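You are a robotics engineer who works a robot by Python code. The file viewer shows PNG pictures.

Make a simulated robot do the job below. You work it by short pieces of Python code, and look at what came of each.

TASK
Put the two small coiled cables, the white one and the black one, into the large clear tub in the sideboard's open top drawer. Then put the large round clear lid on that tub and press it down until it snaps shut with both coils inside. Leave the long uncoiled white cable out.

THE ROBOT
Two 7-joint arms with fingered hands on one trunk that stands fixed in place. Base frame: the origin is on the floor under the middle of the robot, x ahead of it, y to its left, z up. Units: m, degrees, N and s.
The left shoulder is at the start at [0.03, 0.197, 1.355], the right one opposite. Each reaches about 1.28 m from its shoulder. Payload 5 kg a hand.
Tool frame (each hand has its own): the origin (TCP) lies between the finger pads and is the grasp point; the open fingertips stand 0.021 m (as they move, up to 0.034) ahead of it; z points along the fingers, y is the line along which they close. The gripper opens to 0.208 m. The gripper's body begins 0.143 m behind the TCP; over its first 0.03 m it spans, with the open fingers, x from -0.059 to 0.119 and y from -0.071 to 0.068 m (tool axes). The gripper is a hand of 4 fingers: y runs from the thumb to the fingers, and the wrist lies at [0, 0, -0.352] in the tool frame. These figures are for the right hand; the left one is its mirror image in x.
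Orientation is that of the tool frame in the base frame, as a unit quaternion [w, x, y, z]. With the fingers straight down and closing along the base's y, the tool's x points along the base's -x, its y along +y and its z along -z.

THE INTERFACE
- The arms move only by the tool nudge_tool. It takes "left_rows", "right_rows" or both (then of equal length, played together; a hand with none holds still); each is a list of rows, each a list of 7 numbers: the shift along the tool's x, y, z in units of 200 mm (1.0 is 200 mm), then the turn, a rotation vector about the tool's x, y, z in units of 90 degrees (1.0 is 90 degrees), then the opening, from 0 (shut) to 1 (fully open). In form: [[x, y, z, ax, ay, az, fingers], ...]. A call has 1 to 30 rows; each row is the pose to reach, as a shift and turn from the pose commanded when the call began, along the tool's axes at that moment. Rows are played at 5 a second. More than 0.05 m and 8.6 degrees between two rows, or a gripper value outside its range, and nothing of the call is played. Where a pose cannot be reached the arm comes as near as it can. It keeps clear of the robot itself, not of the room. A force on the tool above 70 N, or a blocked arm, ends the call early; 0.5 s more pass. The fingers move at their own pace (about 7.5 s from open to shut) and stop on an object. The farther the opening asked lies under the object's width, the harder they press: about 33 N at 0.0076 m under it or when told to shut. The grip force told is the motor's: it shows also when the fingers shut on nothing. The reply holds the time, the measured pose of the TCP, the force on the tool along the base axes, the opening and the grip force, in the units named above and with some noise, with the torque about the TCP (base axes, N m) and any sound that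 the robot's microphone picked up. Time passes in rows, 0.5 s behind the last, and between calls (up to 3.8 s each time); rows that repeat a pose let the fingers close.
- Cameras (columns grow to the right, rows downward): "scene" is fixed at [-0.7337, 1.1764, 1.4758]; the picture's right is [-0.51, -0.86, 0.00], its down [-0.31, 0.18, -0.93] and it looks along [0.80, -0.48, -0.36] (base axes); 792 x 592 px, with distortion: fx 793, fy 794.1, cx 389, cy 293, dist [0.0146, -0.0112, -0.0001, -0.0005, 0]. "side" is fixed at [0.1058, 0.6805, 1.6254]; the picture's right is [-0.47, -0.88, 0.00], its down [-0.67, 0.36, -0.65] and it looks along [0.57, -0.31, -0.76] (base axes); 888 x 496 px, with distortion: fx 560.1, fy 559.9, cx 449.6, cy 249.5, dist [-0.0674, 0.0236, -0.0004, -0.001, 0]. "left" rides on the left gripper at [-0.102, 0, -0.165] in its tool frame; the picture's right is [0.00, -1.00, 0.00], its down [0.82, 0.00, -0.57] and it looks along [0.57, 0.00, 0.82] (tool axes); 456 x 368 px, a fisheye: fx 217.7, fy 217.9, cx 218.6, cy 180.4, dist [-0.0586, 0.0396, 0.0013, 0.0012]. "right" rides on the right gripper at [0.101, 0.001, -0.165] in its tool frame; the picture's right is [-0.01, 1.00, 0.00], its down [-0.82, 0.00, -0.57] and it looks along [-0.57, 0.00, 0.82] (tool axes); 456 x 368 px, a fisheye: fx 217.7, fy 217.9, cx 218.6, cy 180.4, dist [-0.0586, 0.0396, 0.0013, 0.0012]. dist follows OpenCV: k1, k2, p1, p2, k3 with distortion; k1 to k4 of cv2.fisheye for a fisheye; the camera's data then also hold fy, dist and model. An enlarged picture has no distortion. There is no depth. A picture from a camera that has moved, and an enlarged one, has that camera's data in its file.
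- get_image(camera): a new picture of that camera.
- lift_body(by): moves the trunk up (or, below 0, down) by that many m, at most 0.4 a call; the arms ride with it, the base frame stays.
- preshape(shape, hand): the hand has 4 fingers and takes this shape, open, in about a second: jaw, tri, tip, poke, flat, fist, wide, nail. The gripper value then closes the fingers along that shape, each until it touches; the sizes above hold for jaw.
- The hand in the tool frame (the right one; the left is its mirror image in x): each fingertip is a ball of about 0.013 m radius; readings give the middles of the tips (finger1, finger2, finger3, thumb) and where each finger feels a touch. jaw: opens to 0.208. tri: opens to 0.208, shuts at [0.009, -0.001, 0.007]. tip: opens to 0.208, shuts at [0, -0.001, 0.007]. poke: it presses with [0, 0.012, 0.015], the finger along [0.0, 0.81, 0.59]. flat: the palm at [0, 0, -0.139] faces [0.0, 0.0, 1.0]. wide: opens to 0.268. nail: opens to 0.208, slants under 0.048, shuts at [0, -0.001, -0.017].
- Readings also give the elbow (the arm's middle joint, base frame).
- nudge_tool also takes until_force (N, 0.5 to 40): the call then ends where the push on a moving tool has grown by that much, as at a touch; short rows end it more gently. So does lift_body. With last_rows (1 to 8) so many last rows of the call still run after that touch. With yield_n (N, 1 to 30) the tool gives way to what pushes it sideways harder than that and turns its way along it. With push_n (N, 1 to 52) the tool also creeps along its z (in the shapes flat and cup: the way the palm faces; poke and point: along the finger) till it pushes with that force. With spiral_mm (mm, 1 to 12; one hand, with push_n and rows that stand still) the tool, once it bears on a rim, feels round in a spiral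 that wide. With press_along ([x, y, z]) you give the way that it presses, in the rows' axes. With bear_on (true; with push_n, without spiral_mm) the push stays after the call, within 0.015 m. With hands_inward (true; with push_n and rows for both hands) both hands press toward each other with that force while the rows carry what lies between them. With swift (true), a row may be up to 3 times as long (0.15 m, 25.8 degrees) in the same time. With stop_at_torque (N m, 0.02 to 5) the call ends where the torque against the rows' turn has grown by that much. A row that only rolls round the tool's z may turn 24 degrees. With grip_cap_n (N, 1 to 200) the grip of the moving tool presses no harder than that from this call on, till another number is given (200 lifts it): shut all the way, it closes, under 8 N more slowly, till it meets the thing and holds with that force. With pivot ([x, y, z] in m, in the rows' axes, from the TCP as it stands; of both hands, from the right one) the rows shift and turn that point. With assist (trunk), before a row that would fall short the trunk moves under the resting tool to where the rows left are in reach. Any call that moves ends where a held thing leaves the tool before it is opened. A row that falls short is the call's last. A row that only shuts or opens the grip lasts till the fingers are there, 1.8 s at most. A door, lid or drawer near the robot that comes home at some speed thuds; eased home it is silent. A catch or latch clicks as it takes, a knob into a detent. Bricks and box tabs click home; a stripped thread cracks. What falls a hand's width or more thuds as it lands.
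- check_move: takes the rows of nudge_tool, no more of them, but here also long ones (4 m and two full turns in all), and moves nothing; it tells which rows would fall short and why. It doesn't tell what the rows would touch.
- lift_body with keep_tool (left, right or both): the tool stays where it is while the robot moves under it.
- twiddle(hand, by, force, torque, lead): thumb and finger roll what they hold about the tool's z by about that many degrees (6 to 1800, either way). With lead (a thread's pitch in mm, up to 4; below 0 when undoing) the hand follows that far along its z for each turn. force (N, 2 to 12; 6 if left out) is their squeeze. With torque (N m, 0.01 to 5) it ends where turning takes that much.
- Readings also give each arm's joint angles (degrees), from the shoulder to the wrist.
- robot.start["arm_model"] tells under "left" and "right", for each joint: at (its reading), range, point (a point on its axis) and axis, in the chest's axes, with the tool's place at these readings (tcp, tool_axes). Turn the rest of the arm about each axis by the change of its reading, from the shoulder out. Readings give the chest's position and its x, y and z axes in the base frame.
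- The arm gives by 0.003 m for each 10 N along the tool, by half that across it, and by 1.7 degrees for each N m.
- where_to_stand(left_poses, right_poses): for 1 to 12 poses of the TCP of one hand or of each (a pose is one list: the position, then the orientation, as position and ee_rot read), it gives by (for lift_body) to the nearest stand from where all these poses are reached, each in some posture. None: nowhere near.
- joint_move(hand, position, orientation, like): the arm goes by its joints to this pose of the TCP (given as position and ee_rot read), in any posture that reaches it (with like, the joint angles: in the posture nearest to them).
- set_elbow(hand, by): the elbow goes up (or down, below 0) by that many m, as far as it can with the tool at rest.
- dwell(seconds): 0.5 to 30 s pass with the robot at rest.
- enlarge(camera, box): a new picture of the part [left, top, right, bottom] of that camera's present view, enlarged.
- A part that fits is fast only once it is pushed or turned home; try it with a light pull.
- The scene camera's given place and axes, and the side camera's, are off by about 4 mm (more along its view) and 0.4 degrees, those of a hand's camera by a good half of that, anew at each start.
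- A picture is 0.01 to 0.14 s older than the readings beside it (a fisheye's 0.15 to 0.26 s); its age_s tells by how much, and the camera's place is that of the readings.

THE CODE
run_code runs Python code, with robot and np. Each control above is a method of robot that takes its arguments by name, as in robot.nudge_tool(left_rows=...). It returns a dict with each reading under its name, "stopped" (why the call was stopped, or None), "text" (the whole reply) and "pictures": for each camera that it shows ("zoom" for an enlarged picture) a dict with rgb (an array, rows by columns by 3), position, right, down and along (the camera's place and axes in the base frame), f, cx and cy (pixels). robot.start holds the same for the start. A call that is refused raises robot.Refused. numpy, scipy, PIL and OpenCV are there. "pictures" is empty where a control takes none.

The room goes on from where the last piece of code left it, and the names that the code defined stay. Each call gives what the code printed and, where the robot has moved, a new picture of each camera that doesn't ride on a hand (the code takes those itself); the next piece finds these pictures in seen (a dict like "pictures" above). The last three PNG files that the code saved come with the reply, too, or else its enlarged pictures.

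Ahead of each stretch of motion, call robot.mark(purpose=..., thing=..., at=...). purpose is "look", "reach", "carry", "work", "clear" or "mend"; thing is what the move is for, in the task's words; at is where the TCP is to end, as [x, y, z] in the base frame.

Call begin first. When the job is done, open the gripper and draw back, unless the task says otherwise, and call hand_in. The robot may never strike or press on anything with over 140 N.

Request:
begin()

```text
The code runs in /workdir/runs/start0.
time: 0.0
left_position: [0.3941, 0.5209, 1.1409]
left_ee_rot: [0.001, 0.0, 1.0, -0.001]
left_ft_force: [1.2, 0.0, 0.4]
left_ft_torque: [0.02, 0.0, -0.02]
left_gripper_width: 0.2076
left_finger_force: 0.1
left_shape: jaw
left_fingertips: [[-0.036, 0.1164, 0.0084], [-0.0004, 0.1172, 0.0082], [0.037, 0.1174, 0.0076], [0.0004, -0.1199, 0.0055]]
left_joint angles: [30.9, 2.3, -4.4, 124.9, -23.8, 43.3, 70.9]
left_elbow: [0.0814, 0.3946, 1.7896]
right_position: [0.6448, 0.1051, 1.1347]
right_ee_rot: [0.0, 0.001, 1.0, -0.001]
right_ft_force: [-0.8, -0.1, 0.2]
right_ft_torque: [0.0, 0.02, 0.01]
right_gripper_width: 0.2081
right_finger_force: 0.0
right_shape: jaw
right_fingertips: [[0.0362, 0.1159, 0.0089], [0.0, 0.1166, 0.0091], [-0.0375, 0.1154, 0.0093], [-0.0003, -0.1189, 0.0058]]
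right_joint angles: [-22.1, 43.6, 8.6, 93.7, -28.5, 56.5, -42.4]
right_elbow: [0.3614, -0.1744, 1.6989]
trunk travel left (down, up): [-0.208, 0.282]
chest position: [0.0041, 0.0018, 1.3539]
chest axes: [[1.0, -0.0002, -0.0031], [0.0002, 1.0, -0.002], [0.0031, 0.002, 1.0]]
at 0 s; pictures: scene, side
```

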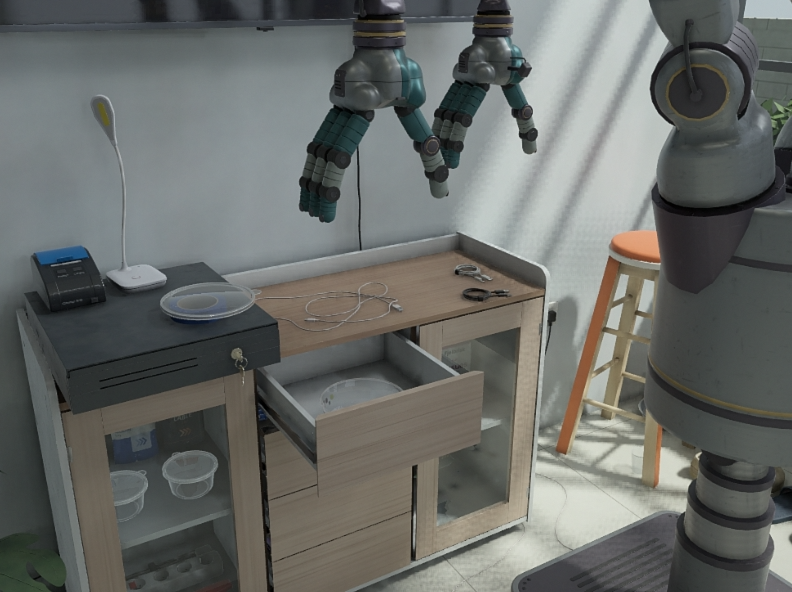

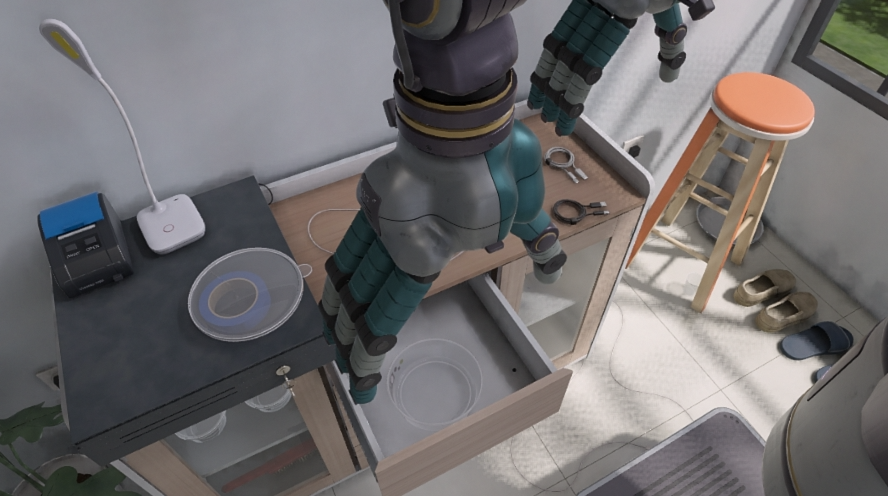

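```python
from PIL import Image
import cv2, json
print(robot.start.keys())
print(robot.start['arm_model'])
P0={k:v for k,v in robot.start['pictures'].items()}
for k,v in P0.items(): print(k,{a:b for a,b in v.items() if a!='rgb'})
def save(p,n): Image.fromarray(p['rgb']).save(n)
Z={}
Z['side_coil']=robot.enlarge(camera='side',box=[510,125,650,245])['pictures']['zoom']
Z['side_lid']=robot.enlarge(camera='side',box=[165,225,335,365])['pictures']['zoom']
Z['side_tub']=robot.enlarge(camera='side',box=[340,280,580,470])['pictures']['zoom']
for k,v in Z.items(): print(k,v['rgb'].shape,{a:b for a,b in v.items() if a!='rgb'}); save(v,k+'.png')
```

```text
dict_keys(['stopped', 'text', 'time', 'left_position', 'left_ee_rot', 'left_ft_force', 'left_ft_torque', 'left_gripper_width', 'left_finger_force', 'left_shape', 'left_fingertips', 'left_joint angles', 'left_elbow', 'right_position', 'right_ee_rot', 'right_ft_force', 'right_ft_torque', 'right_gripper_width', 'right_finger_force', 'right_shape', 'right_fingertips', 'right_joint angles', 'right_elbow', 'trunk travel left (down, up)', 'chest position', 'chest axes', 'pictures', 'arm_model'])
{'left': {'at': [30.86, 2.34, -4.37, 124.91, -23.78, 43.26, 70.85], 'range': [[-129.0, 129.0], [-84.0, 118.0], [-147.0, 147.0], [2.0, 147.0], [-164.0, 164.0], [-115.0, 115.0], [-172.0, 172.0]], 'point': [[0.0263, 0.1335, -0.1651], [0.0258, 0.1942, 0.0022], [0.0304, 0.2459, 0.136], [0.0764, 0.3893, 0.4382], [0.1897, 0.4471, 0.3631], [0.3853, 0.5152, 0.1456], [0.3857, 0.5154, 0.0756]], 'axis': [[-0.0029, 0.341, 0.9401], [-0.5121, 0.8069, -0.2943], [-0.0322, -0.3604, -0.9322], [-0.576, 0.7689, -0.2774], [-0.6514, -0.2267, 0.7241], [-0.3279, 0.9447, 0.0008], [-0.0055, -0.0027, 1.0]], 'slides': [False, False, False, False, False, False, False], 'tcp':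 [0.3872, 0.5162, -0.2065], 'tool_axes': [[-1.0, 0.0001, -0.0055], [0.0001, 1.0, 0.0027], [0.0055, 0.0027, -1.0]]}, 'right': {'at': [-22.14, 43.63, 8.59, 93.73, -28.48, 56.5, -42.37], 'range': [[-129.0, 129.0], [-84.0, 118.0], [-147.0, 147.0], [2.0, 147.0], [-164.0, 164.0], [-115.0, 115.0], [-172.0, 172.0]], 'point': [[0.0263, -0.1382, -0.1657], [0.0258, -0.1996, 0.0014], [0.1172, -0.2004, 0.1121], [0.3566, -0.1756, 0.3488], [0.4656, -0.0869, 0.3033], [0.6354, 0.0985, 0.1391], [0.6358, 0.0987, 0.0691]], 'axis': [[0.0029, 0.3448, -0.9387], [-0.3778, 0.8695, 0.3182], [0.6367, -0.0055, 0.7711], [-0.474, 0.786, 0.397], [0.5655, 0.6173, -0.547], [-0.7384, 0.6743, -0.0024], [0.0058, 0.0027, -1.0]], 'slides': [False, False, False, False, False, False, False], 'tcp': [0.6374, 0.0995, -0.2131], 'tool_axes': [[-1.0, 0.0005, -0.0058], [0.0005, 1.0, 0.0027], [0.0058, 0.0027, -1.0]]}}
scene {'position': array([-0.7337,  1.1764,  1.4758]), 'right': array([-0.5138, -0.8579,  0.    ]), 'down': array([-0.3081,  0.1845, -0.9333]), 'along': array([ 0.8007, -0.4796, -0.3591]), 'f': 793.0, 'cx': 389.0, 'cy': 293.0, 'fy': 794.1, 'dist': array([ 0.0146, -0.0112, -0.0001, -0.0005,  0.    ]), 'model': 'radial', 'age_s': 0.111}
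right {'position': array([0.5433, 0.1043, 1.2986]), 'right': array([ 0.0046,  1.    , -0.0024]), 'down': array([ 0.8205, -0.0024,  0.5718]), 'along': array([ 0.5718, -0.0046, -0.8205]), 'f': 217.7, 'cx': 218.6, 'cy': 180.4, 'fy': 217.9, 'dist': array([-0.0586,  0.0396,  0.0013,  0.0012]), 'model': 'fisheye', 'age_s': 0.248}
left {'position': array([0.4969, 0.5223, 1.3061]), 'right': array([ 0.0037, -1.    ,  0.0016]), 'down': array([-0.8215, -0.002 ,  0.5704]), 'along': array([-0.5704, -0.0034, -0.8214]), 'f': 217.7, 'cx': 218.6, 'cy': 180.4, 'fy': 217.9, 'dist': array([-0.0586,  0.0396,  0.0013,  0.0012]), 'model': 'fisheye', 'age_s': 0.232}
side {'position': array([0.1058, 0.6805, 1.6254]), 'right': array([-0.4734, -0.8809,  0.    ]), 'down': array([-0.6726,  0.3615, -0.6457]), 'along': array([ 0.5688, -0.3057, -0.7636]), 'f': 560.1, 'cx': 449.6, 'cy': 249.5, 'fy': 559.9, 'dist': array([-0.0674,  0.0236, -0.0004, -0.001 ,  0.    ]), 'model': 'radial', 'age_s': 0.099}
side_coil (498, 888, 3) {'position': array([0.1058, 0.6805, 1.6254]), 'right': array([-0.4734, -0.8809,  0.    ]), 'down': array([-0.6726,  0.3615, -0.6457]), 'along': array([ 0.5688, -0.3057, -0.7636]), 'f': 2297.1, 'cx': -96.2, 'cy': 516.6, 'age_s': 0.099}
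side_lid (498, 888, 3) {'position': array([0.1058, 0.6805, 1.6254]), 'right': array([-0.4734, -0.8809,  0.    ]), 'down': array([-0.6726,  0.3615, -0.6457]), 'along': array([ 0.5688, -0.3057, -0.7636]), 'f': 1959.0, 'cx': 1151.3, 'cy': 86.6, 'age_s': 0.099}
side_tub (498, 888, 3) {'position': array([0.1058, 0.6805, 1.6254]), 'right': array([-0.4734, -0.8809,  0.    ]), 'down': array([-0.6726,  0.3615, -0.6457]), 'along': array([ 0.5688, -0.3057, -0.7636]), 'f': 1443.7, 'cx': 416.2, 'cy': -78.7, 'age_s': 0.099}
at 0 s; pictures: side_coil.png, side_lid.png, side_tub.png
```

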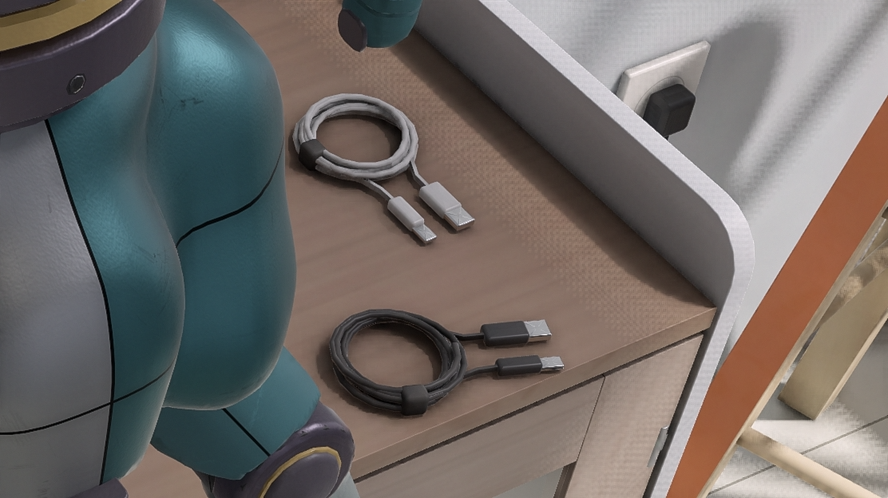

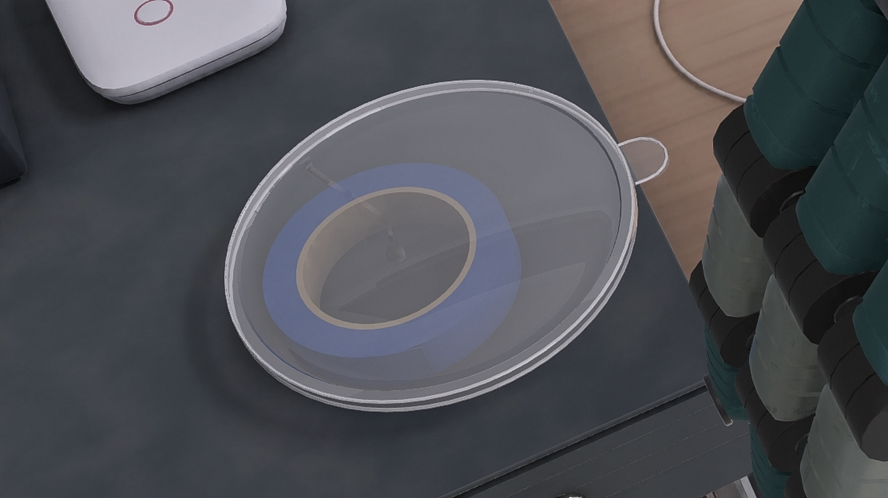

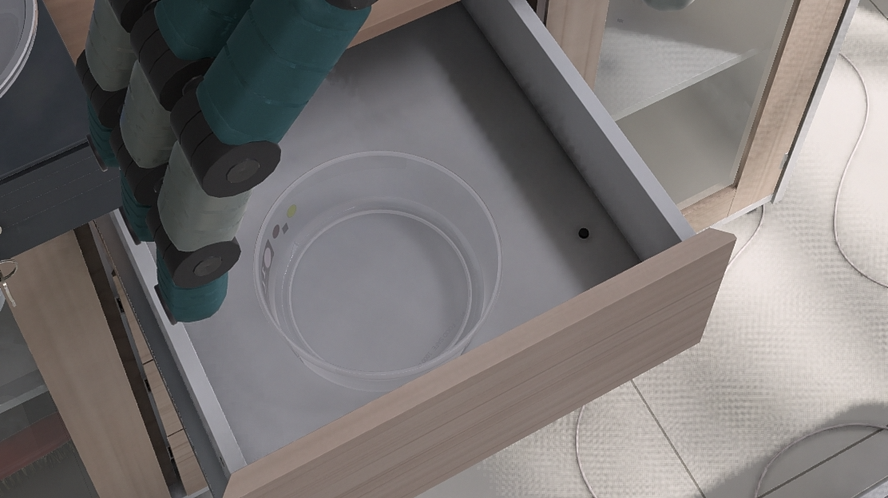

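```python
Z['sc_coil']=robot.enlarge(camera='scene',box=[425,235,557,334])['pictures']['zoom']
Z['sc_lid']=robot.enlarge(camera='scene',box=[145,255,285,360])['pictures']['zoom']
Z['sc_tub']=robot.enlarge(camera='scene',box=[250,310,490,490])['pictures']['zoom']
for k in ['sc_coil','sc_lid','sc_tub']:
    v=Z[k];print(k,v['rgb'].shape,{a:b for a,b in v.items() if a!='rgb'}); save(v,k+'.png')
```

```text
sc_coil (588, 792, 3) {'position': array([-0.7337,  1.1764,  1.4758]), 'right': array([-0.5138, -0.8579,  0.    ]), 'down': array([-0.3081,  0.1845, -0.9333]), 'along': array([ 0.8007, -0.4796, -0.3591]), 'f': 4713.4, 'cx': -210.2, 'cy': 344.2, 'age_s': 0.111}
sc_lid (588, 792, 3) {'position': array([-0.7337,  1.1764,  1.4758]), 'right': array([-0.5138, -0.8579,  0.    ]), 'down': array([-0.3081,  0.1845, -0.9333]), 'along': array([ 0.8007, -0.4796, -0.3591]), 'f': 4445.7, 'cx': 1369.9, 'cy': 212.5, 'age_s': 0.111}
sc_tub (588, 792, 3) {'position': array([-0.7337,  1.1764,  1.4758]), 'right': array([-0.5138, -0.8579,  0.    ]), 'down': array([-0.3081,  0.1845, -0.9333]), 'along': array([ 0.8007, -0.4796, -0.3591]), 'f': 2594.3, 'cx': 457.9, 'cy': -55.6, 'age_s': 0.111}
at 0 s; pictures: sc_coil.png, sc_lid.png, sc_tub.png
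```

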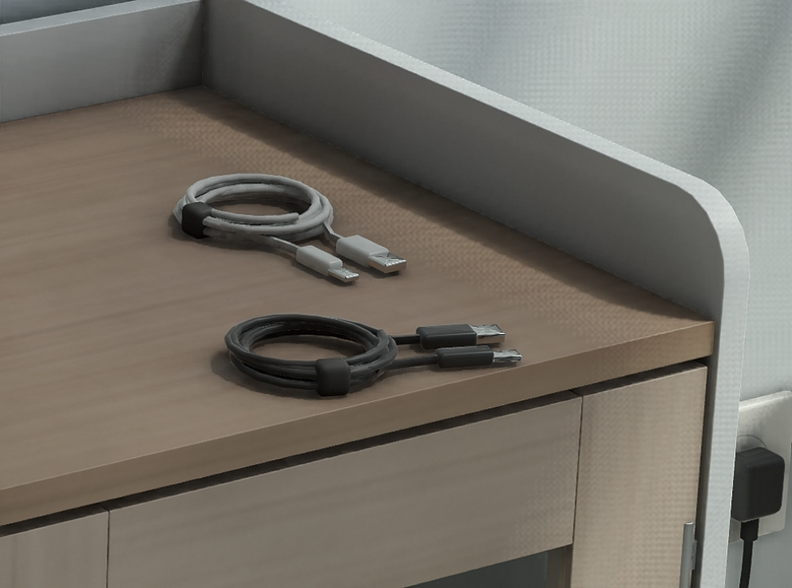

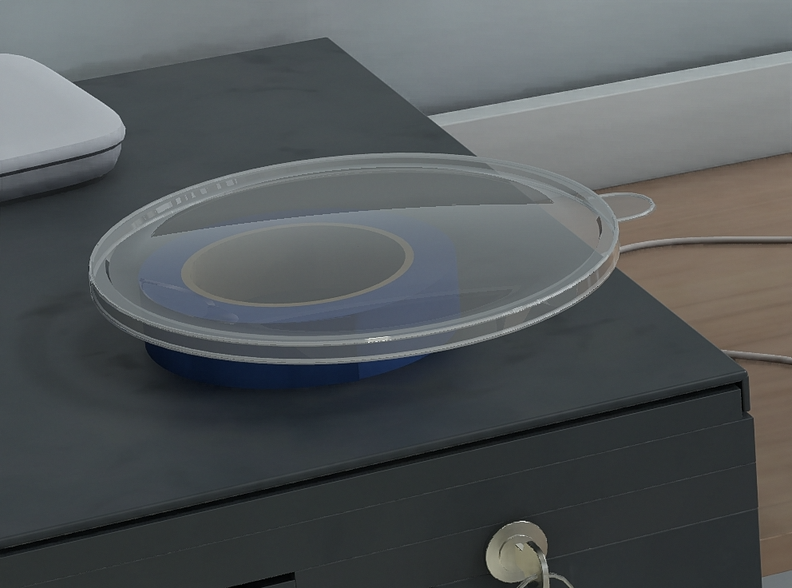

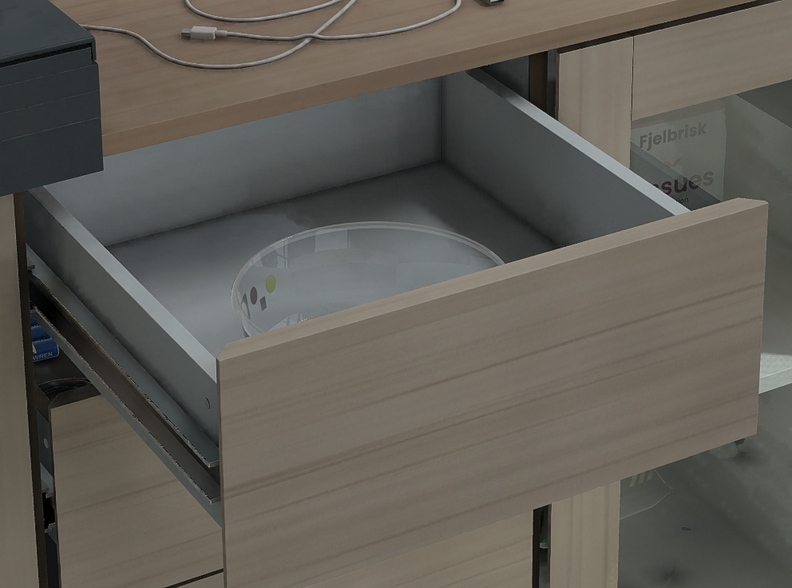

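```python
def up(p,n,s=2): Image.fromarray(p['rgb']).resize((p['rgb'].shape[1]*s,p['rgb'].shape[0]*s),Image.LANCZOS).save(n)
up(P0['right'],'r0.png');up(P0['left'],'l0.png')
```

```text
at 0 s; pictures: r0.png, l0.png
```

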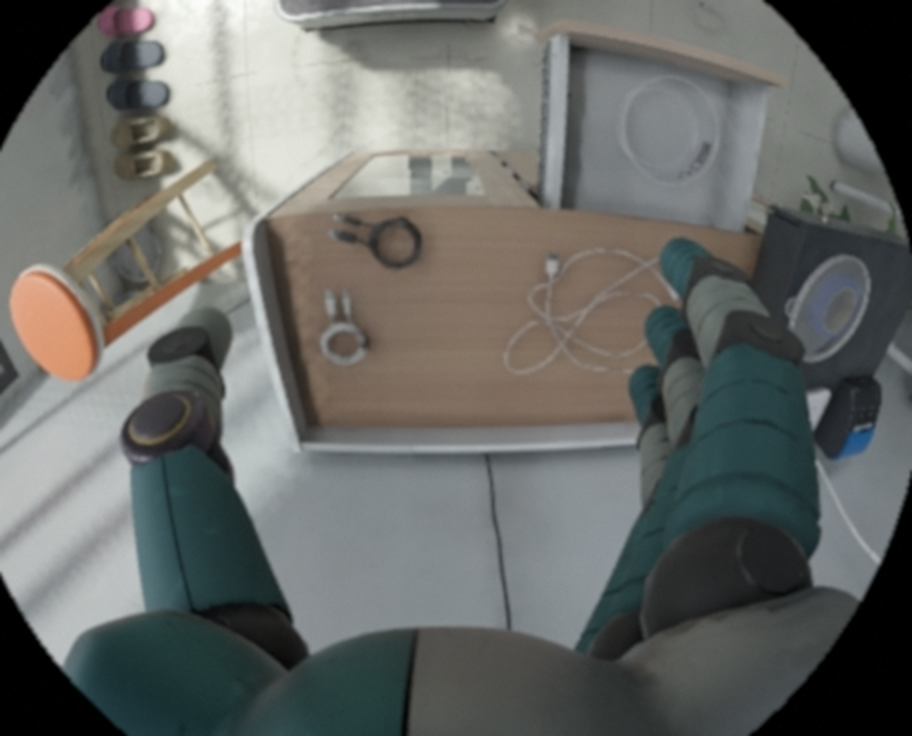

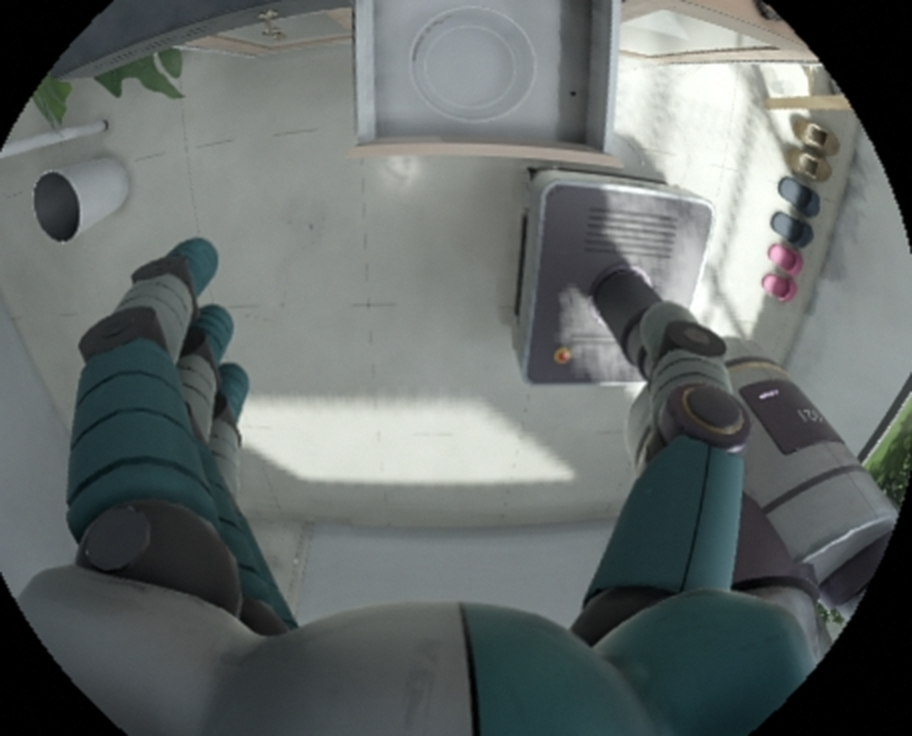

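```python
Z['r_coil']=robot.enlarge(camera='right',box=[130,90,250,190])['pictures']['zoom']
Z['r_tub']=robot.enlarge(camera='right',box=[260,5,400,120])['pictures']['zoom']
Z['l_tub']=robot.enlarge(camera='left',box=[170,0,320,90])['pictures']['zoom']
for k in ['r_coil','r_tub','l_tub']:
    v=Z[k];print(k,v['rgb'].shape,{a:b for a,b in v.items() if a!='rgb'}); up(v,k+'.png')
def ray(p,u,v):
    f=p['f'];fy=p.get('fy',f)
    K=np.array([[f,0,p['cx']],[0,fy,p['cy']],[0,0,1.]])
    pt=np.array([[[u,v]]],float)
    m=p.get('model')
    if m=='fisheye': x,y=cv2.fisheye.undistortPoints(pt,K,np.array(p['dist'],float))[0,0]
    elif m=='radial': x,y=cv2.undistortPoints(pt,K,np.array(p['dist'],float))[0,0]
    else: x,y=(u-p['cx'])/f,(v-p['cy'])/fy
    d=x*np.array(p['right'])+y*np.array(p['down'])+np.array(p['along'])
    return np.array(p['position']),d/np.linalg.norm(d)
def proj(p,X):
    X=np.atleast_2d(X)-np.array(p['position'])
    c=np.stack([X@p['right'],X@p['down'],X@p['along']],1)
    f=p['f'];fy=p.get('fy',f)
    K=np.array([[f,0,p['cx']],[0,fy,p['cy']],[0,0,1.]])
    m=p.get('model')
    if m=='fisheye': return cv2.fisheye.projectPoints(c[None].astype(float),np.zeros(3),np.zeros(3),K,np.array(p['dist'],float))[0][0]
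    if m=='radial': return cv2.projectPoints(c.astype(float),np.zeros(3),np.zeros(3),K,np.array(p['dist'],float))[0][:,0]
    return np.stack([f*c[:,0]/c[:,2]+p['cx'],fy*c[:,1]/c[:,2]+p['cy']],1)
def tri(*obs):
    A=np.zeros((3,3));b=np.zeros(3);R=[]
    for p,u,v in obs:
        o,d=ray(p,u,v);M=np.eye(3)-np.outer(d,d);A+=M;b+=M@o;R.append((o,M))
    X=np.linalg.solve(A,b)
    return X.round(4),[round(float(np.linalg.norm(M@(X-o))),4) for o,M in R]
def onz(p,u,v,z):
    o,d=ray(p,u,v);return (o+d*(z-o[2])/d[2]).round(4)
```

```text
r_coil (456, 456, 3) {'position': array([0.5433, 0.1043, 1.2986]), 'right': array([ 0.0046,  1.    , -0.0024]), 'down': array([ 0.8205, -0.0024,  0.5718]), 'along': array([ 0.5718, -0.0046, -0.8205]), 'f': 729.3, 'cx': 342.0, 'cy': 385.1, 'age_s': 0.248}
r_tub (456, 456, 3) {'position': array([0.5433, 0.1043, 1.2986]), 'right': array([ 0.0046,  1.    , -0.0024]), 'down': array([ 0.8205, -0.0024,  0.5718]), 'along': array([ 0.5718, -0.0046, -0.8205]), 'f': 234.3, 'cx': -46.7, 'cy': 502.4, 'age_s': 0.248}
l_tub (456, 456, 3) {'position': array([0.4969, 0.5223, 1.3061]), 'right': array([ 0.0037, -1.    ,  0.0016]), 'down': array([-0.8215, -0.002 ,  0.5704]), 'along': array([-0.5704, -0.0034, -0.8214]), 'f': 445.6, 'cx': 138.9, 'cy': 609.3, 'age_s': 0.232}
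at 0 s; pictures: r_coil.png, r_tub.png, l_tub.png
```

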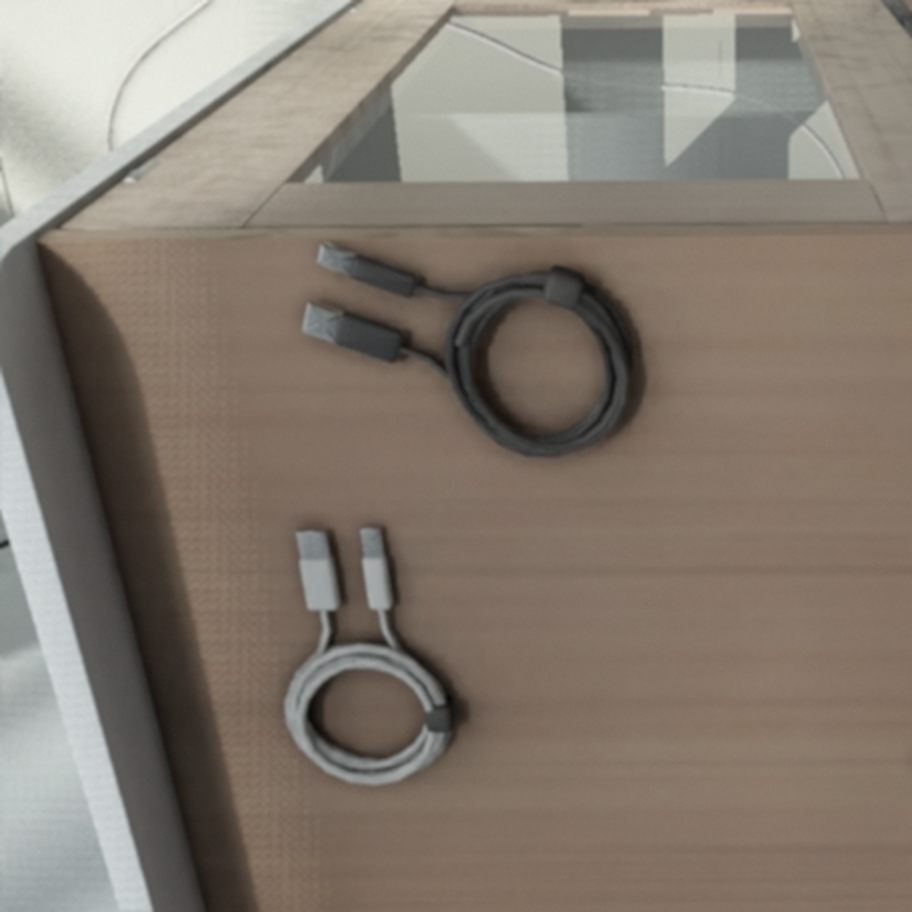

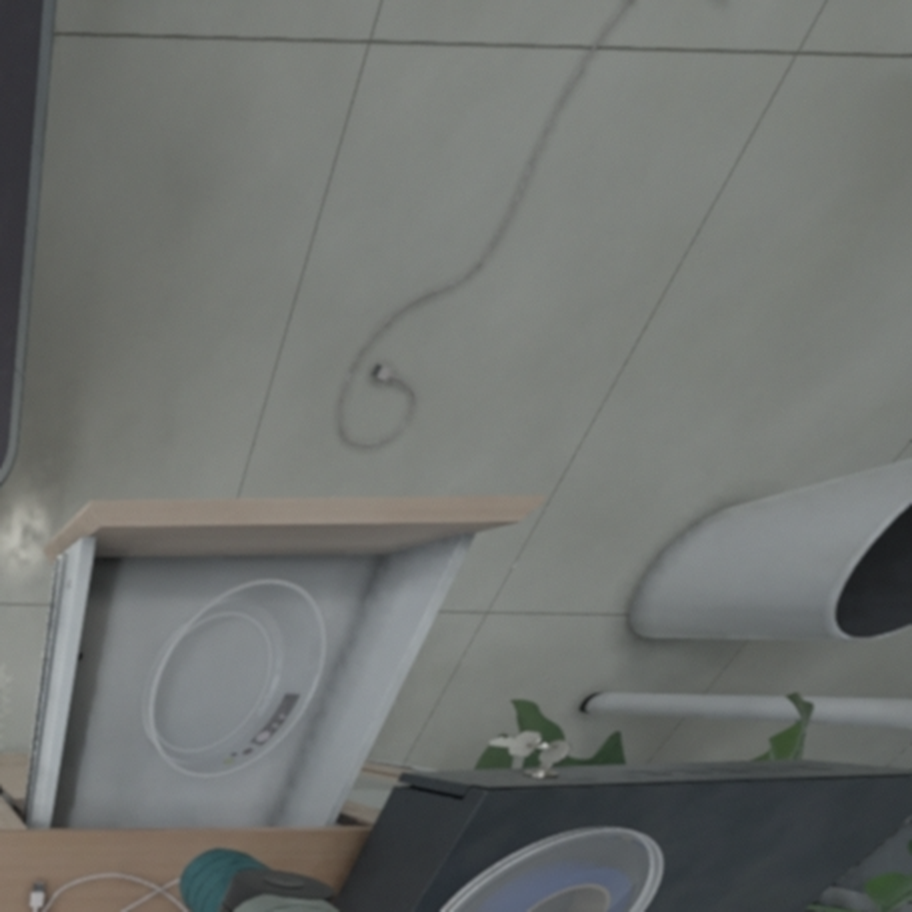

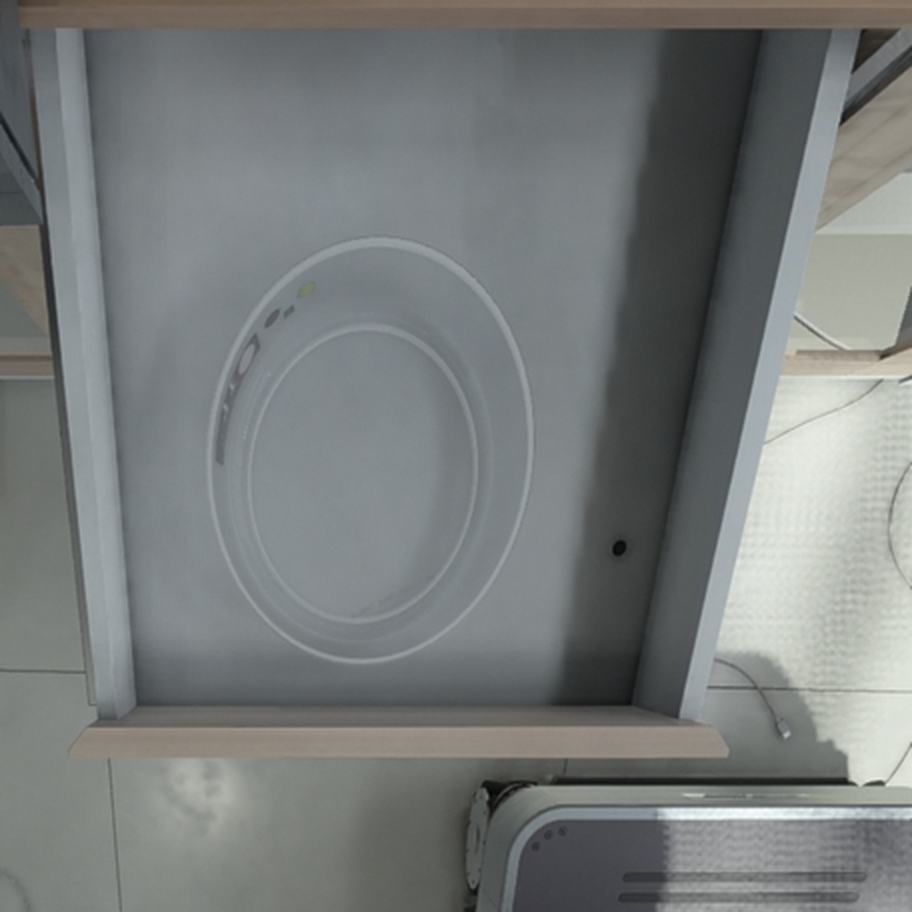

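```python
def h(k,U,V,s=2): return (Z[k],(U+.5)/s-.5,(V+.5)/s-.5)
def z(k,u,v): return (Z[k],u,v)
print('top corner',tri(h('r_coil',39,243),z('side_coil',717,307),z('sc_coil',713,322)))
print('black band',tri(h('r_coil',564,290),z('side_coil',415,392),z('sc_coil',333,364)))
print('white band',tri(h('r_coil',437,719),z('side_coil',312,148),z('sc_coil',196,208)))
print('black usbA end',tri(h('r_coil',305,317),z('side_coil',549,326),z('sc_coil',501,328)))
print('black usbC end',tri(h('r_coil',319,252),z('side_coil',562,361),z('sc_coil',519,352)))
print('white usbA end',tri(h('r_coil',311,532),z('side_coil',466,222),z('sc_coil',396,263)))
print('white usbC end',tri(h('r_coil',371,529),z('side_coil',431,239),z('sc_coil',352,276)))
print('hole',tri(h('l_tub',619,548),z('side_tub',583.5,233),h('r_tub',80,656)))
print('green dot',tri(h('l_tub',307,289),z('side_tub',291,211),z('sc_tub',271,284),h('r_tub',229,759)))
print('drawer front R outer',tri(h('l_tub',728,756),z('side_tub',736,236),z('sc_tub',767,201),h('r_tub',90,503)))
print('drawer front L outer',tri(h('l_tub',69,756),z('sc_tub',220,359),h('r_tub',545,497)))
print('cash box corner',tri(z('sc_lid',745,373),z('side_lid',716,378)))
print('lid tab tip',tri(z('sc_lid',655,203),z('side_lid',667,152)))
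```

```text
top corner (array([ 0.6836, -0.1307,  0.7555]), [0.0041, 0.007, 0.0048])
black band (array([0.6985, 0.0608, 0.7697]), [0.0031, 0.0066, 0.0043])
white band (array([ 0.8806, -0.0017,  0.771 ]), [0.0039, 0.0075, 0.0041])
black usbA end (array([ 0.7092, -0.0357,  0.7631]), [0.0035, 0.0069, 0.0045])
black usbC end (array([ 0.6867, -0.0273,  0.7611]), [0.0035, 0.0071, 0.0046])
white usbA end (array([ 0.7949, -0.0461,  0.7639]), [0.0037, 0.007, 0.0043])
white usbC end (array([ 0.7944, -0.0221,  0.7623]), [0.0038, 0.0072, 0.0043])
hole (array([0.5231, 0.3075, 0.6051]), [0.0017, 0.0007, 0.001])
green dot (array([0.628 , 0.5051, 0.6491]), [0.0026, 0.0047, 0.0045, 0.0047])
drawer front R outer (array([0.4224, 0.26  , 0.7345]), [0.0032, 0.0053, 0.0057, 0.0029])
drawer front L outer (array([0.4231, 0.6378, 0.7371]), [0.0028, 0.0021, 0.0039])
cash box corner (array([0.613 , 0.6285, 0.8632]), [0.0026, 0.0026])
lid tab tip (array([0.7328, 0.6089, 0.8833]), [0.0001, 0.0001])
at 0 s; pictures: none, as the robot has not moved
```

```python
Z['r_lid']=robot.enlarge(camera='right',box=[385,120,445,185])['pictures']['zoom']
Z['sc_lamp']=robot.enlarge(camera='scene',box=[0,0,440,330])['pictures']['zoom']
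Z['side_lamp']=robot.enlarge(camera='side',box=[0,0,400,330])['pictures']['zoom']
for k in ['r_lid','sc_lamp','side_lamp']:
    v=Z[k];print(k,v['rgb'].shape,v['f'],v['cx'],v['cy']); up(v,k+'.png',2 if k[0]=='r' else 1)
```

```text
r_lid (456, 456, 3) 538.4 -533.4 350.1
sc_lamp (588, 792, 3) 1416.5 696.6 521.5
side_lamp (498, 888, 3) 813.1 685.1 376.9
at 0 s; pictures: r_lid.png, sc_lamp.png, side_lamp.png
```

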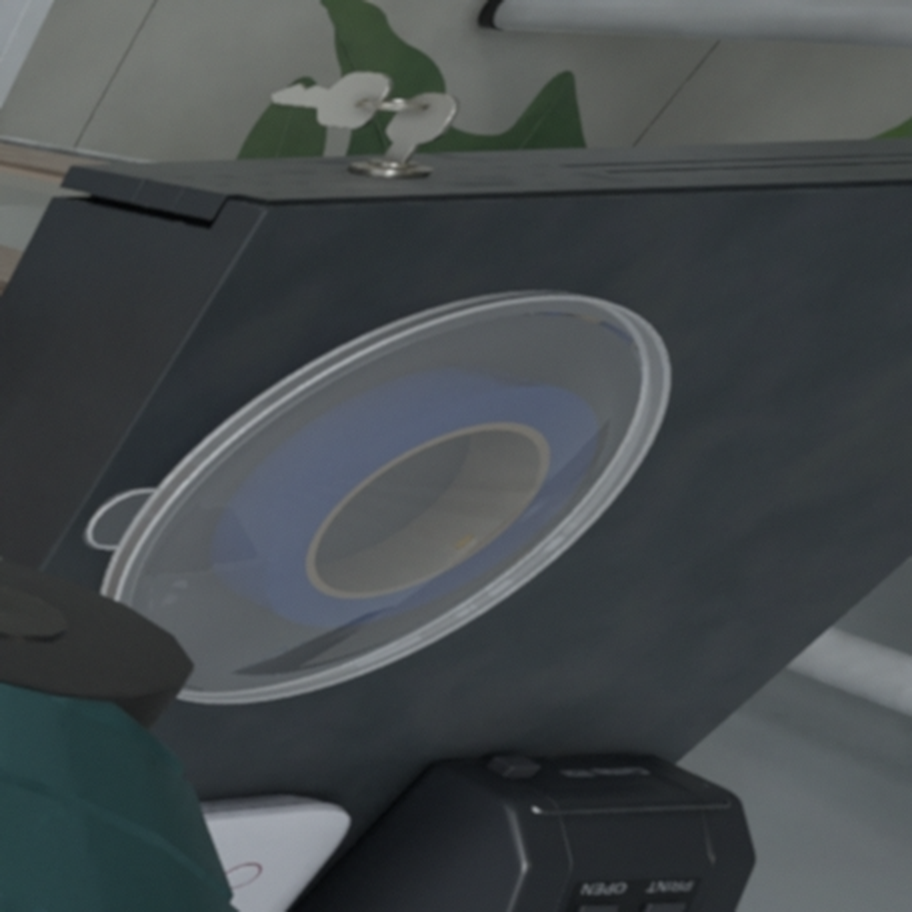

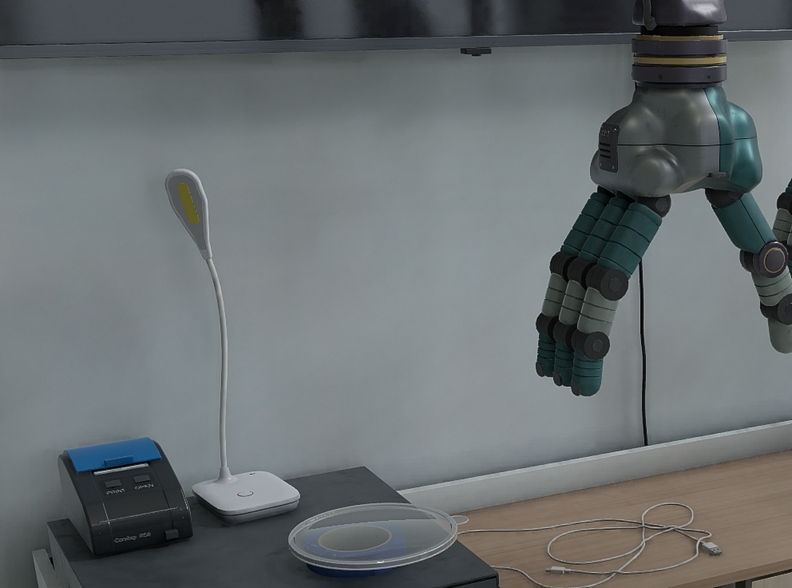

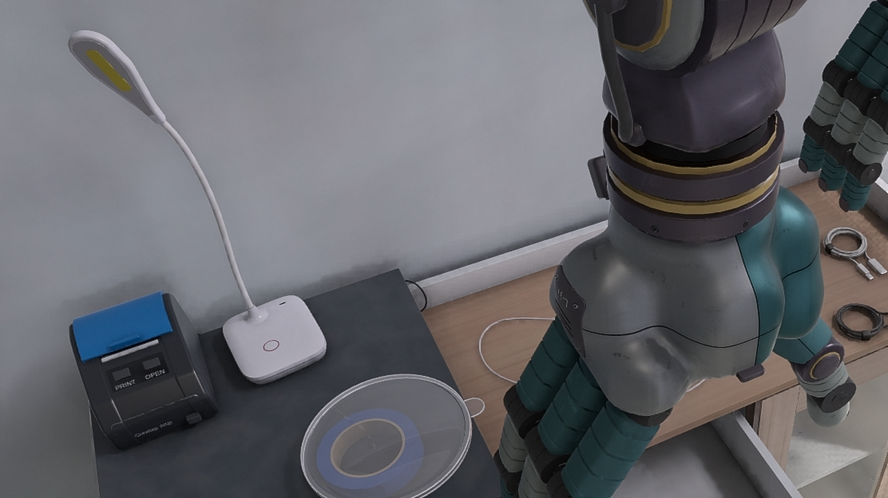

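```python
from scipy.optimize import least_squares
from scipy.spatial.transform import Rotation as Rot
def camof(k): return {'r':'right','l':'left','side':'side','sc':'scene'}[k.split('_')[0]]
def H(k,U,V,s=2): return (k,(U+.5)/s-.5,(V+.5)/s-.5)
PT={
'top corner':[H('r_coil',39,243),('side_coil',717,307),('sc_coil',713,322)],
'bband':[H('r_coil',564,290),('side_coil',415,392),('sc_coil',333,364)],
'wband':[H('r_coil',437,719),('side_coil',312,148),('sc_coil',196,208)],
'bA':[H('r_coil',305,317),('side_coil',549,326),('sc_coil',501,328)],
'bC':[H('r_coil',319,252),('side_coil',562,361),('sc_coil',519,352)],
'wA':[H('r_coil',311,532),('side_coil',466,222),('sc_coil',396,263)],
'wC':[H('r_coil',371,529),('side_coil',431,239),('sc_coil',352,276)],
'hole':[H('l_tub',619,548),('side_tub',583.5,233),H('r_tub',80,656)],
'green':[H('l_tub',307,289),('side_tub',291,211),('sc_tub',271,284),H('r_tub',229,759)],
'dR':[H('l_tub',728,756),('side_tub',736,236),('sc_tub',767,201),H('r_tub',90,503)],
'dL':[H('l_tub',69,756),('sc_tub',220,359),H('r_tub',545,497)],
'cash':[('sc_lid',745,373),H('r_lid',266,208)],
'tab':[('sc_lid',655,203),('side_lid',667,152),H('r_lid',88,530)],
'lampbtn':[('sc_lamp',245,493),('side_lamp',271,345.5),H('r_lid',240,877)],
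'lamptop':[('sc_lamp',178,170),('side_lamp',76,33)],
'lampneck':[('sc_lamp',209,260),('side_lamp',164,122)],
'cashback':[('sc_lid',328,38),('side_lamp',399,269)],
}
cams=['scene','side','left','right']
def corr(p,c):
    R=Rot.from_rotvec(c[3:]);q=dict(p)
    q['position']=np.array(p['position'])+c[:3]
    for a in ['right','down','along']: q[a]=R.apply(np.array(p[a]))
    return q
names=list(PT)
X0=np.array([tri(*[(Z[k],u,v) for k,u,v in PT[n]])[0] for n in names])
def res(x):
    C=x[:24].reshape(4,6);X=x[24:].reshape(-1,3);r=[]
    for i,c in enumerate(cams):
        s=1 if i<2 else .55
        r+=list(C[i,:3]/(.004*s))+list(C[i,3:]/(np.radians(.4)*s))
    for j,n in enumerate(names):
        for k,u,v in PT[n]:
            p=corr(Z[k],C[cams.index(camof(k))]);o,d=ray(p,u,v)
            e=(X[j]-o)-d*(d@(X[j]-o));r+=list(e/(.0008 if n not in('lamptop','tab','bband','wband') else .002))
    return np.array(r)
s=least_squares(res,np.r_[np.zeros(24),X0.ravel()])
C=s.x[:24].reshape(4,6);CC=dict(zip(cams,C))
for c in cams: print(c,(CC[c][:3]*1000).round(1),np.degrees(CC[c][3:]).round(2))
def ZC(k): return corr(Z[k],CC[camof(k)])
for n in names: print(n,tri(*[(ZC(k),u,v) for k,u,v in PT[n]]))
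def fitcircle(obs,x0,fixz=None,fixr=None):
    def r(x):
        out=[]
        zz=x[2] if fixz is None else fixz; rr=x[3] if fixr is None else fixr
        for p,u,v in obs:
            o,d=ray(p,u,v);X=o+d*(zz-o[2])/d[2]
            out.append(np.hypot(X[0]-x[0],X[1]-x[1])-rr)
        return np.array(out)
    s=least_squares(r,x0);return s.x.round(4),round(float(np.std(s.fun)),5)
def O(k,pts,s=1): return [(ZC(k),(u+.5)/s-.5,(v+.5)/s-.5) for u,v in pts]
tubobs=O('l_tub',[(380,236),(207,470),(534,425),(362,663),(260,301),(490,290),(470,602),(247,598)],2)+O('side_tub',[(380,151),(254,265),(502,250),(375,378),(290,183),(470,185),(470,330)])+O('sc_tub',[(360,221),(232,297),(470,238),(270,245)])+O('r_tub',[(270,579),(327,640),(205,777),(142,712)],2)
print('tub rim',fitcircle(tubobs,[.55,.46,.68,.09]))
print('tub foot',fitcircle(O('l_tub',[(370,327),(250,478),(477,460),(358,621)],2)+O('side_tub',[(380,211),(289,292),(472,285)]),[.55,.46,.6,.07]))
lidobs=O('side_lid',[(470,80),(225,280),(637,200),(380,404),(310,137),(570,100),(540,350),(270,365)])+O('sc_lid',[(400,153),(89,268),(620,225),(300,347),(200,183),(500,313)])+O('r_lid',[(550,296),(671,375),(225,704),(500,605),(330,372)],2)
print('lid top',fitcircle(lidobs,[.7,.7,.88,.09]))
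print('tape core top',fitcircle(O('side_lid',[(410,187),(296,275),(476,240),(365,330)])+O('sc_lid',[(315,223),(181,272),(414,256),(280,307)])+O('r_lid',[(505,423),(549,460),(352,598),(306,563)],2),[.7,.7,.88,.04]))
print('black',fitcircle(O('r_coil',[(446,360),(635,370),(546,459),(520,271)],2)+O('side_coil',[(328,355),(388,309),(466,362)])+O('sc_coil',[(224,345),(398,348)]),[.73,.05,.765,.035],fixz=.766))
print('white',fitcircle(O('r_coil',[(284,712),(365,644),(372,785),(440,760)],2)+O('side_coil',[(293,135),(350,94),(419,140)])+O('sc_coil',[(175,212),(334,212)]),[.88,-.03,.765,.035],fixz=.766))
```

```text
scene [-0.4 -0.5 -1.5] [0.08 0.26 0.16]
side [-1.2 -1.4  2. ] [-0.09 -0.11  0.23]
left [ 0.1 -0.2  0. ] [-0.05  0.05 -0.04]
right [ 0.4  0.8 -0.2] [ 0.05 -0.02 -0.2 ]
top corner (array([ 0.6897, -0.1352,  0.7462]), [0.0003, 0.0005, 0.0002])
bband (array([0.7042, 0.0587, 0.7609]), [0.0002, 0.0004, 0.0004])
wband (array([ 0.892 , -0.0067,  0.7587]), [0.0009, 0.0007, 0.0009])
bA (array([ 0.7156, -0.0392,  0.7536]), [0.0001, 0.0001, 0.0001])
bC (array([ 0.6925, -0.0305,  0.7521]), [0.0003, 0.0003, 0.0001])
wA (array([ 0.8039, -0.051 ,  0.7526]), [0.0002, 0.0001, 0.0003])
wC (array([ 0.8032, -0.0265,  0.7513]), [0.0003, 0.0002, 0.0002])
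hole (array([0.5237, 0.3076, 0.6108]), [0.0002, 0.0002, 0.0001])
green (array([0.6307, 0.506 , 0.6421]), [0.0004, 0.001, 0.0003, 0.0013])
dR (array([0.4232, 0.2598, 0.7303]), [0.0002, 0.0001, 0.0001, 0.0001])
dL (array([0.4227, 0.6412, 0.7306]), [0.0004, 0.0001, 0.0004])
cash (array([0.6304, 0.6221, 0.8445]), [0.0002, 0.0002])
tab (array([0.7533, 0.6064, 0.8664]), [0.0017, 0.0023, 0.0036])
lampbtn (array([0.9645, 0.814 , 0.87  ]), [0.0001, 0.0003, 0.0004])
lamptop (array([1.019 , 0.834 , 1.2567]), [0.001, 0.001])
lampneck (array([1.0375, 0.8073, 1.1457]), [0.0001, 0.0001])
cashback (array([1.0615, 0.6313, 0.8441]), [0.0003, 0.0003])
tub rim (array([0.5561, 0.4696, 0.6649, 0.0907]), 0.00224)
tub foot (array([0.5541, 0.4694, 0.6101, 0.0688]), 0.00056)
lid top (array([0.7513, 0.722 , 0.8734, 0.0945]), 0.00133)
tape core top (array([0.7486, 0.7449, 0.8708, 0.041 ]), 0.00022)
black (array([0.7285, 0.0526, 0.765 , 0.0364]), 0.00308)
white (array([ 0.8817, -0.0291,  0.7741,  0.0388]), 0.00423)
at 0 s; pictures: none, as the robot has not moved
```

```python
print('black',fitcircle(O('r_coil',[(446,360),(635,370),(546,459),(520,271)],2)+O('side_coil',[(328,355),(388,309),(466,362)])+O('sc_coil',[(224,345),(398,348)]),[.73,.05,.765,.035]))
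print('white',fitcircle(O('r_coil',[(284,712),(365,644),(372,785),(440,760)],2)+O('side_coil',[(293,135),(350,94),(419,140)])+O('sc_coil',[(175,212),(334,212)]),[.88,-.03,.765,.035]))
def resid(obs,x):
    return [round(1000*(np.hypot(*(onz(p,u,v,x[2])[:2]-x[:2]))-x[3]),1) for p,u,v in obs]
x,_=fitcircle(tubobs,[.55,.46,.68,.09]);print(resid(tubobs,x))
x2,_=fitcircle(lidobs,[.7,.7,.88,.09]);print(resid(lidobs,x2))
def circ(c,n=90):
    t=np.linspace(0,2*np.pi,n,endpoint=False);return np.stack([c[0]+c[3]*np.cos(t),c[1]+c[3]*np.sin(t),np.full(n,c[2])],1)
def overlay(p,sets,name,s=1):
    im=np.array(Image.fromarray(p['rgb']).resize((p['rgb'].shape[1]*s,p['rgb'].shape[0]*s),Image.LANCZOS))
    cols=[(255,0,0),(0,255,0),(0,128,255),(255,255,0),(255,0,255)]
    for i,S in enumerate(sets):
        for u,v in proj(p,S):
            if abs(u)<5000 and abs(v)<5000: cv2.circle(im,(int(round((u+.5)*s-.5)),int(round((v+.5)*s-.5))),1,cols[i%5],-1)
    Image.fromarray(im).save(name)
Z['side_tub2']=robot.enlarge(camera='side',box=[380,332,490,436])['pictures']['zoom']
Z['sc_tub2']=robot.enlarge(camera='scene',box=[297,350,429,449])['pictures']['zoom']
overlay(ZC('side_tub2'),[circ(x)],'a.png',2);overlay(ZC('sc_tub2'),[circ(x)],'b.png');overlay(ZC('l_tub'),[circ(x)],'c.png',2)
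```

```text
black (array([0.7344, 0.0476, 0.7554, 0.0362]), 0.00065)
white (array([ 0.8932, -0.0386,  0.7541,  0.037 ]), 0.00035)
[np.float64(-1.8), np.float64(-0.3), np.float64(-1.3), np.float64(0.3), np.float64(-1.3), np.float64(-0.7), np.float64(-3.9), np.float64(0.1), np.float64(-2.1), np.float64(-0.2), np.float64(0.0), np.float64(1.7), np.float64(0.2), np.float64(-0.4), np.float64(-3.5), np.float64(1.7), np.float64(0.2), np.float64(0.7), np.float64(0.0), np.float64(0.9), np.float64(2.1), np.float64(-0.8), np.float64(8.0)]
[np.float64(-0.3), np.float64(-0.7), np.float64(1.8), np.float64(0.5), np.float64(-1.4), np.float64(0.9), np.float64(-1.2), np.float64(-1.7), np.float64(-0.9), np.float64(-0.3), np.float64(0.8), np.float64(2.6), np.float64(-0.2), np.float64(-1.8), np.float64(0.1), np.float64(0.1), np.float64(0.6), np.float64(3.0), np.float64(-1.3)]
at 0 s; pictures: a.png, b.png, c.png
```

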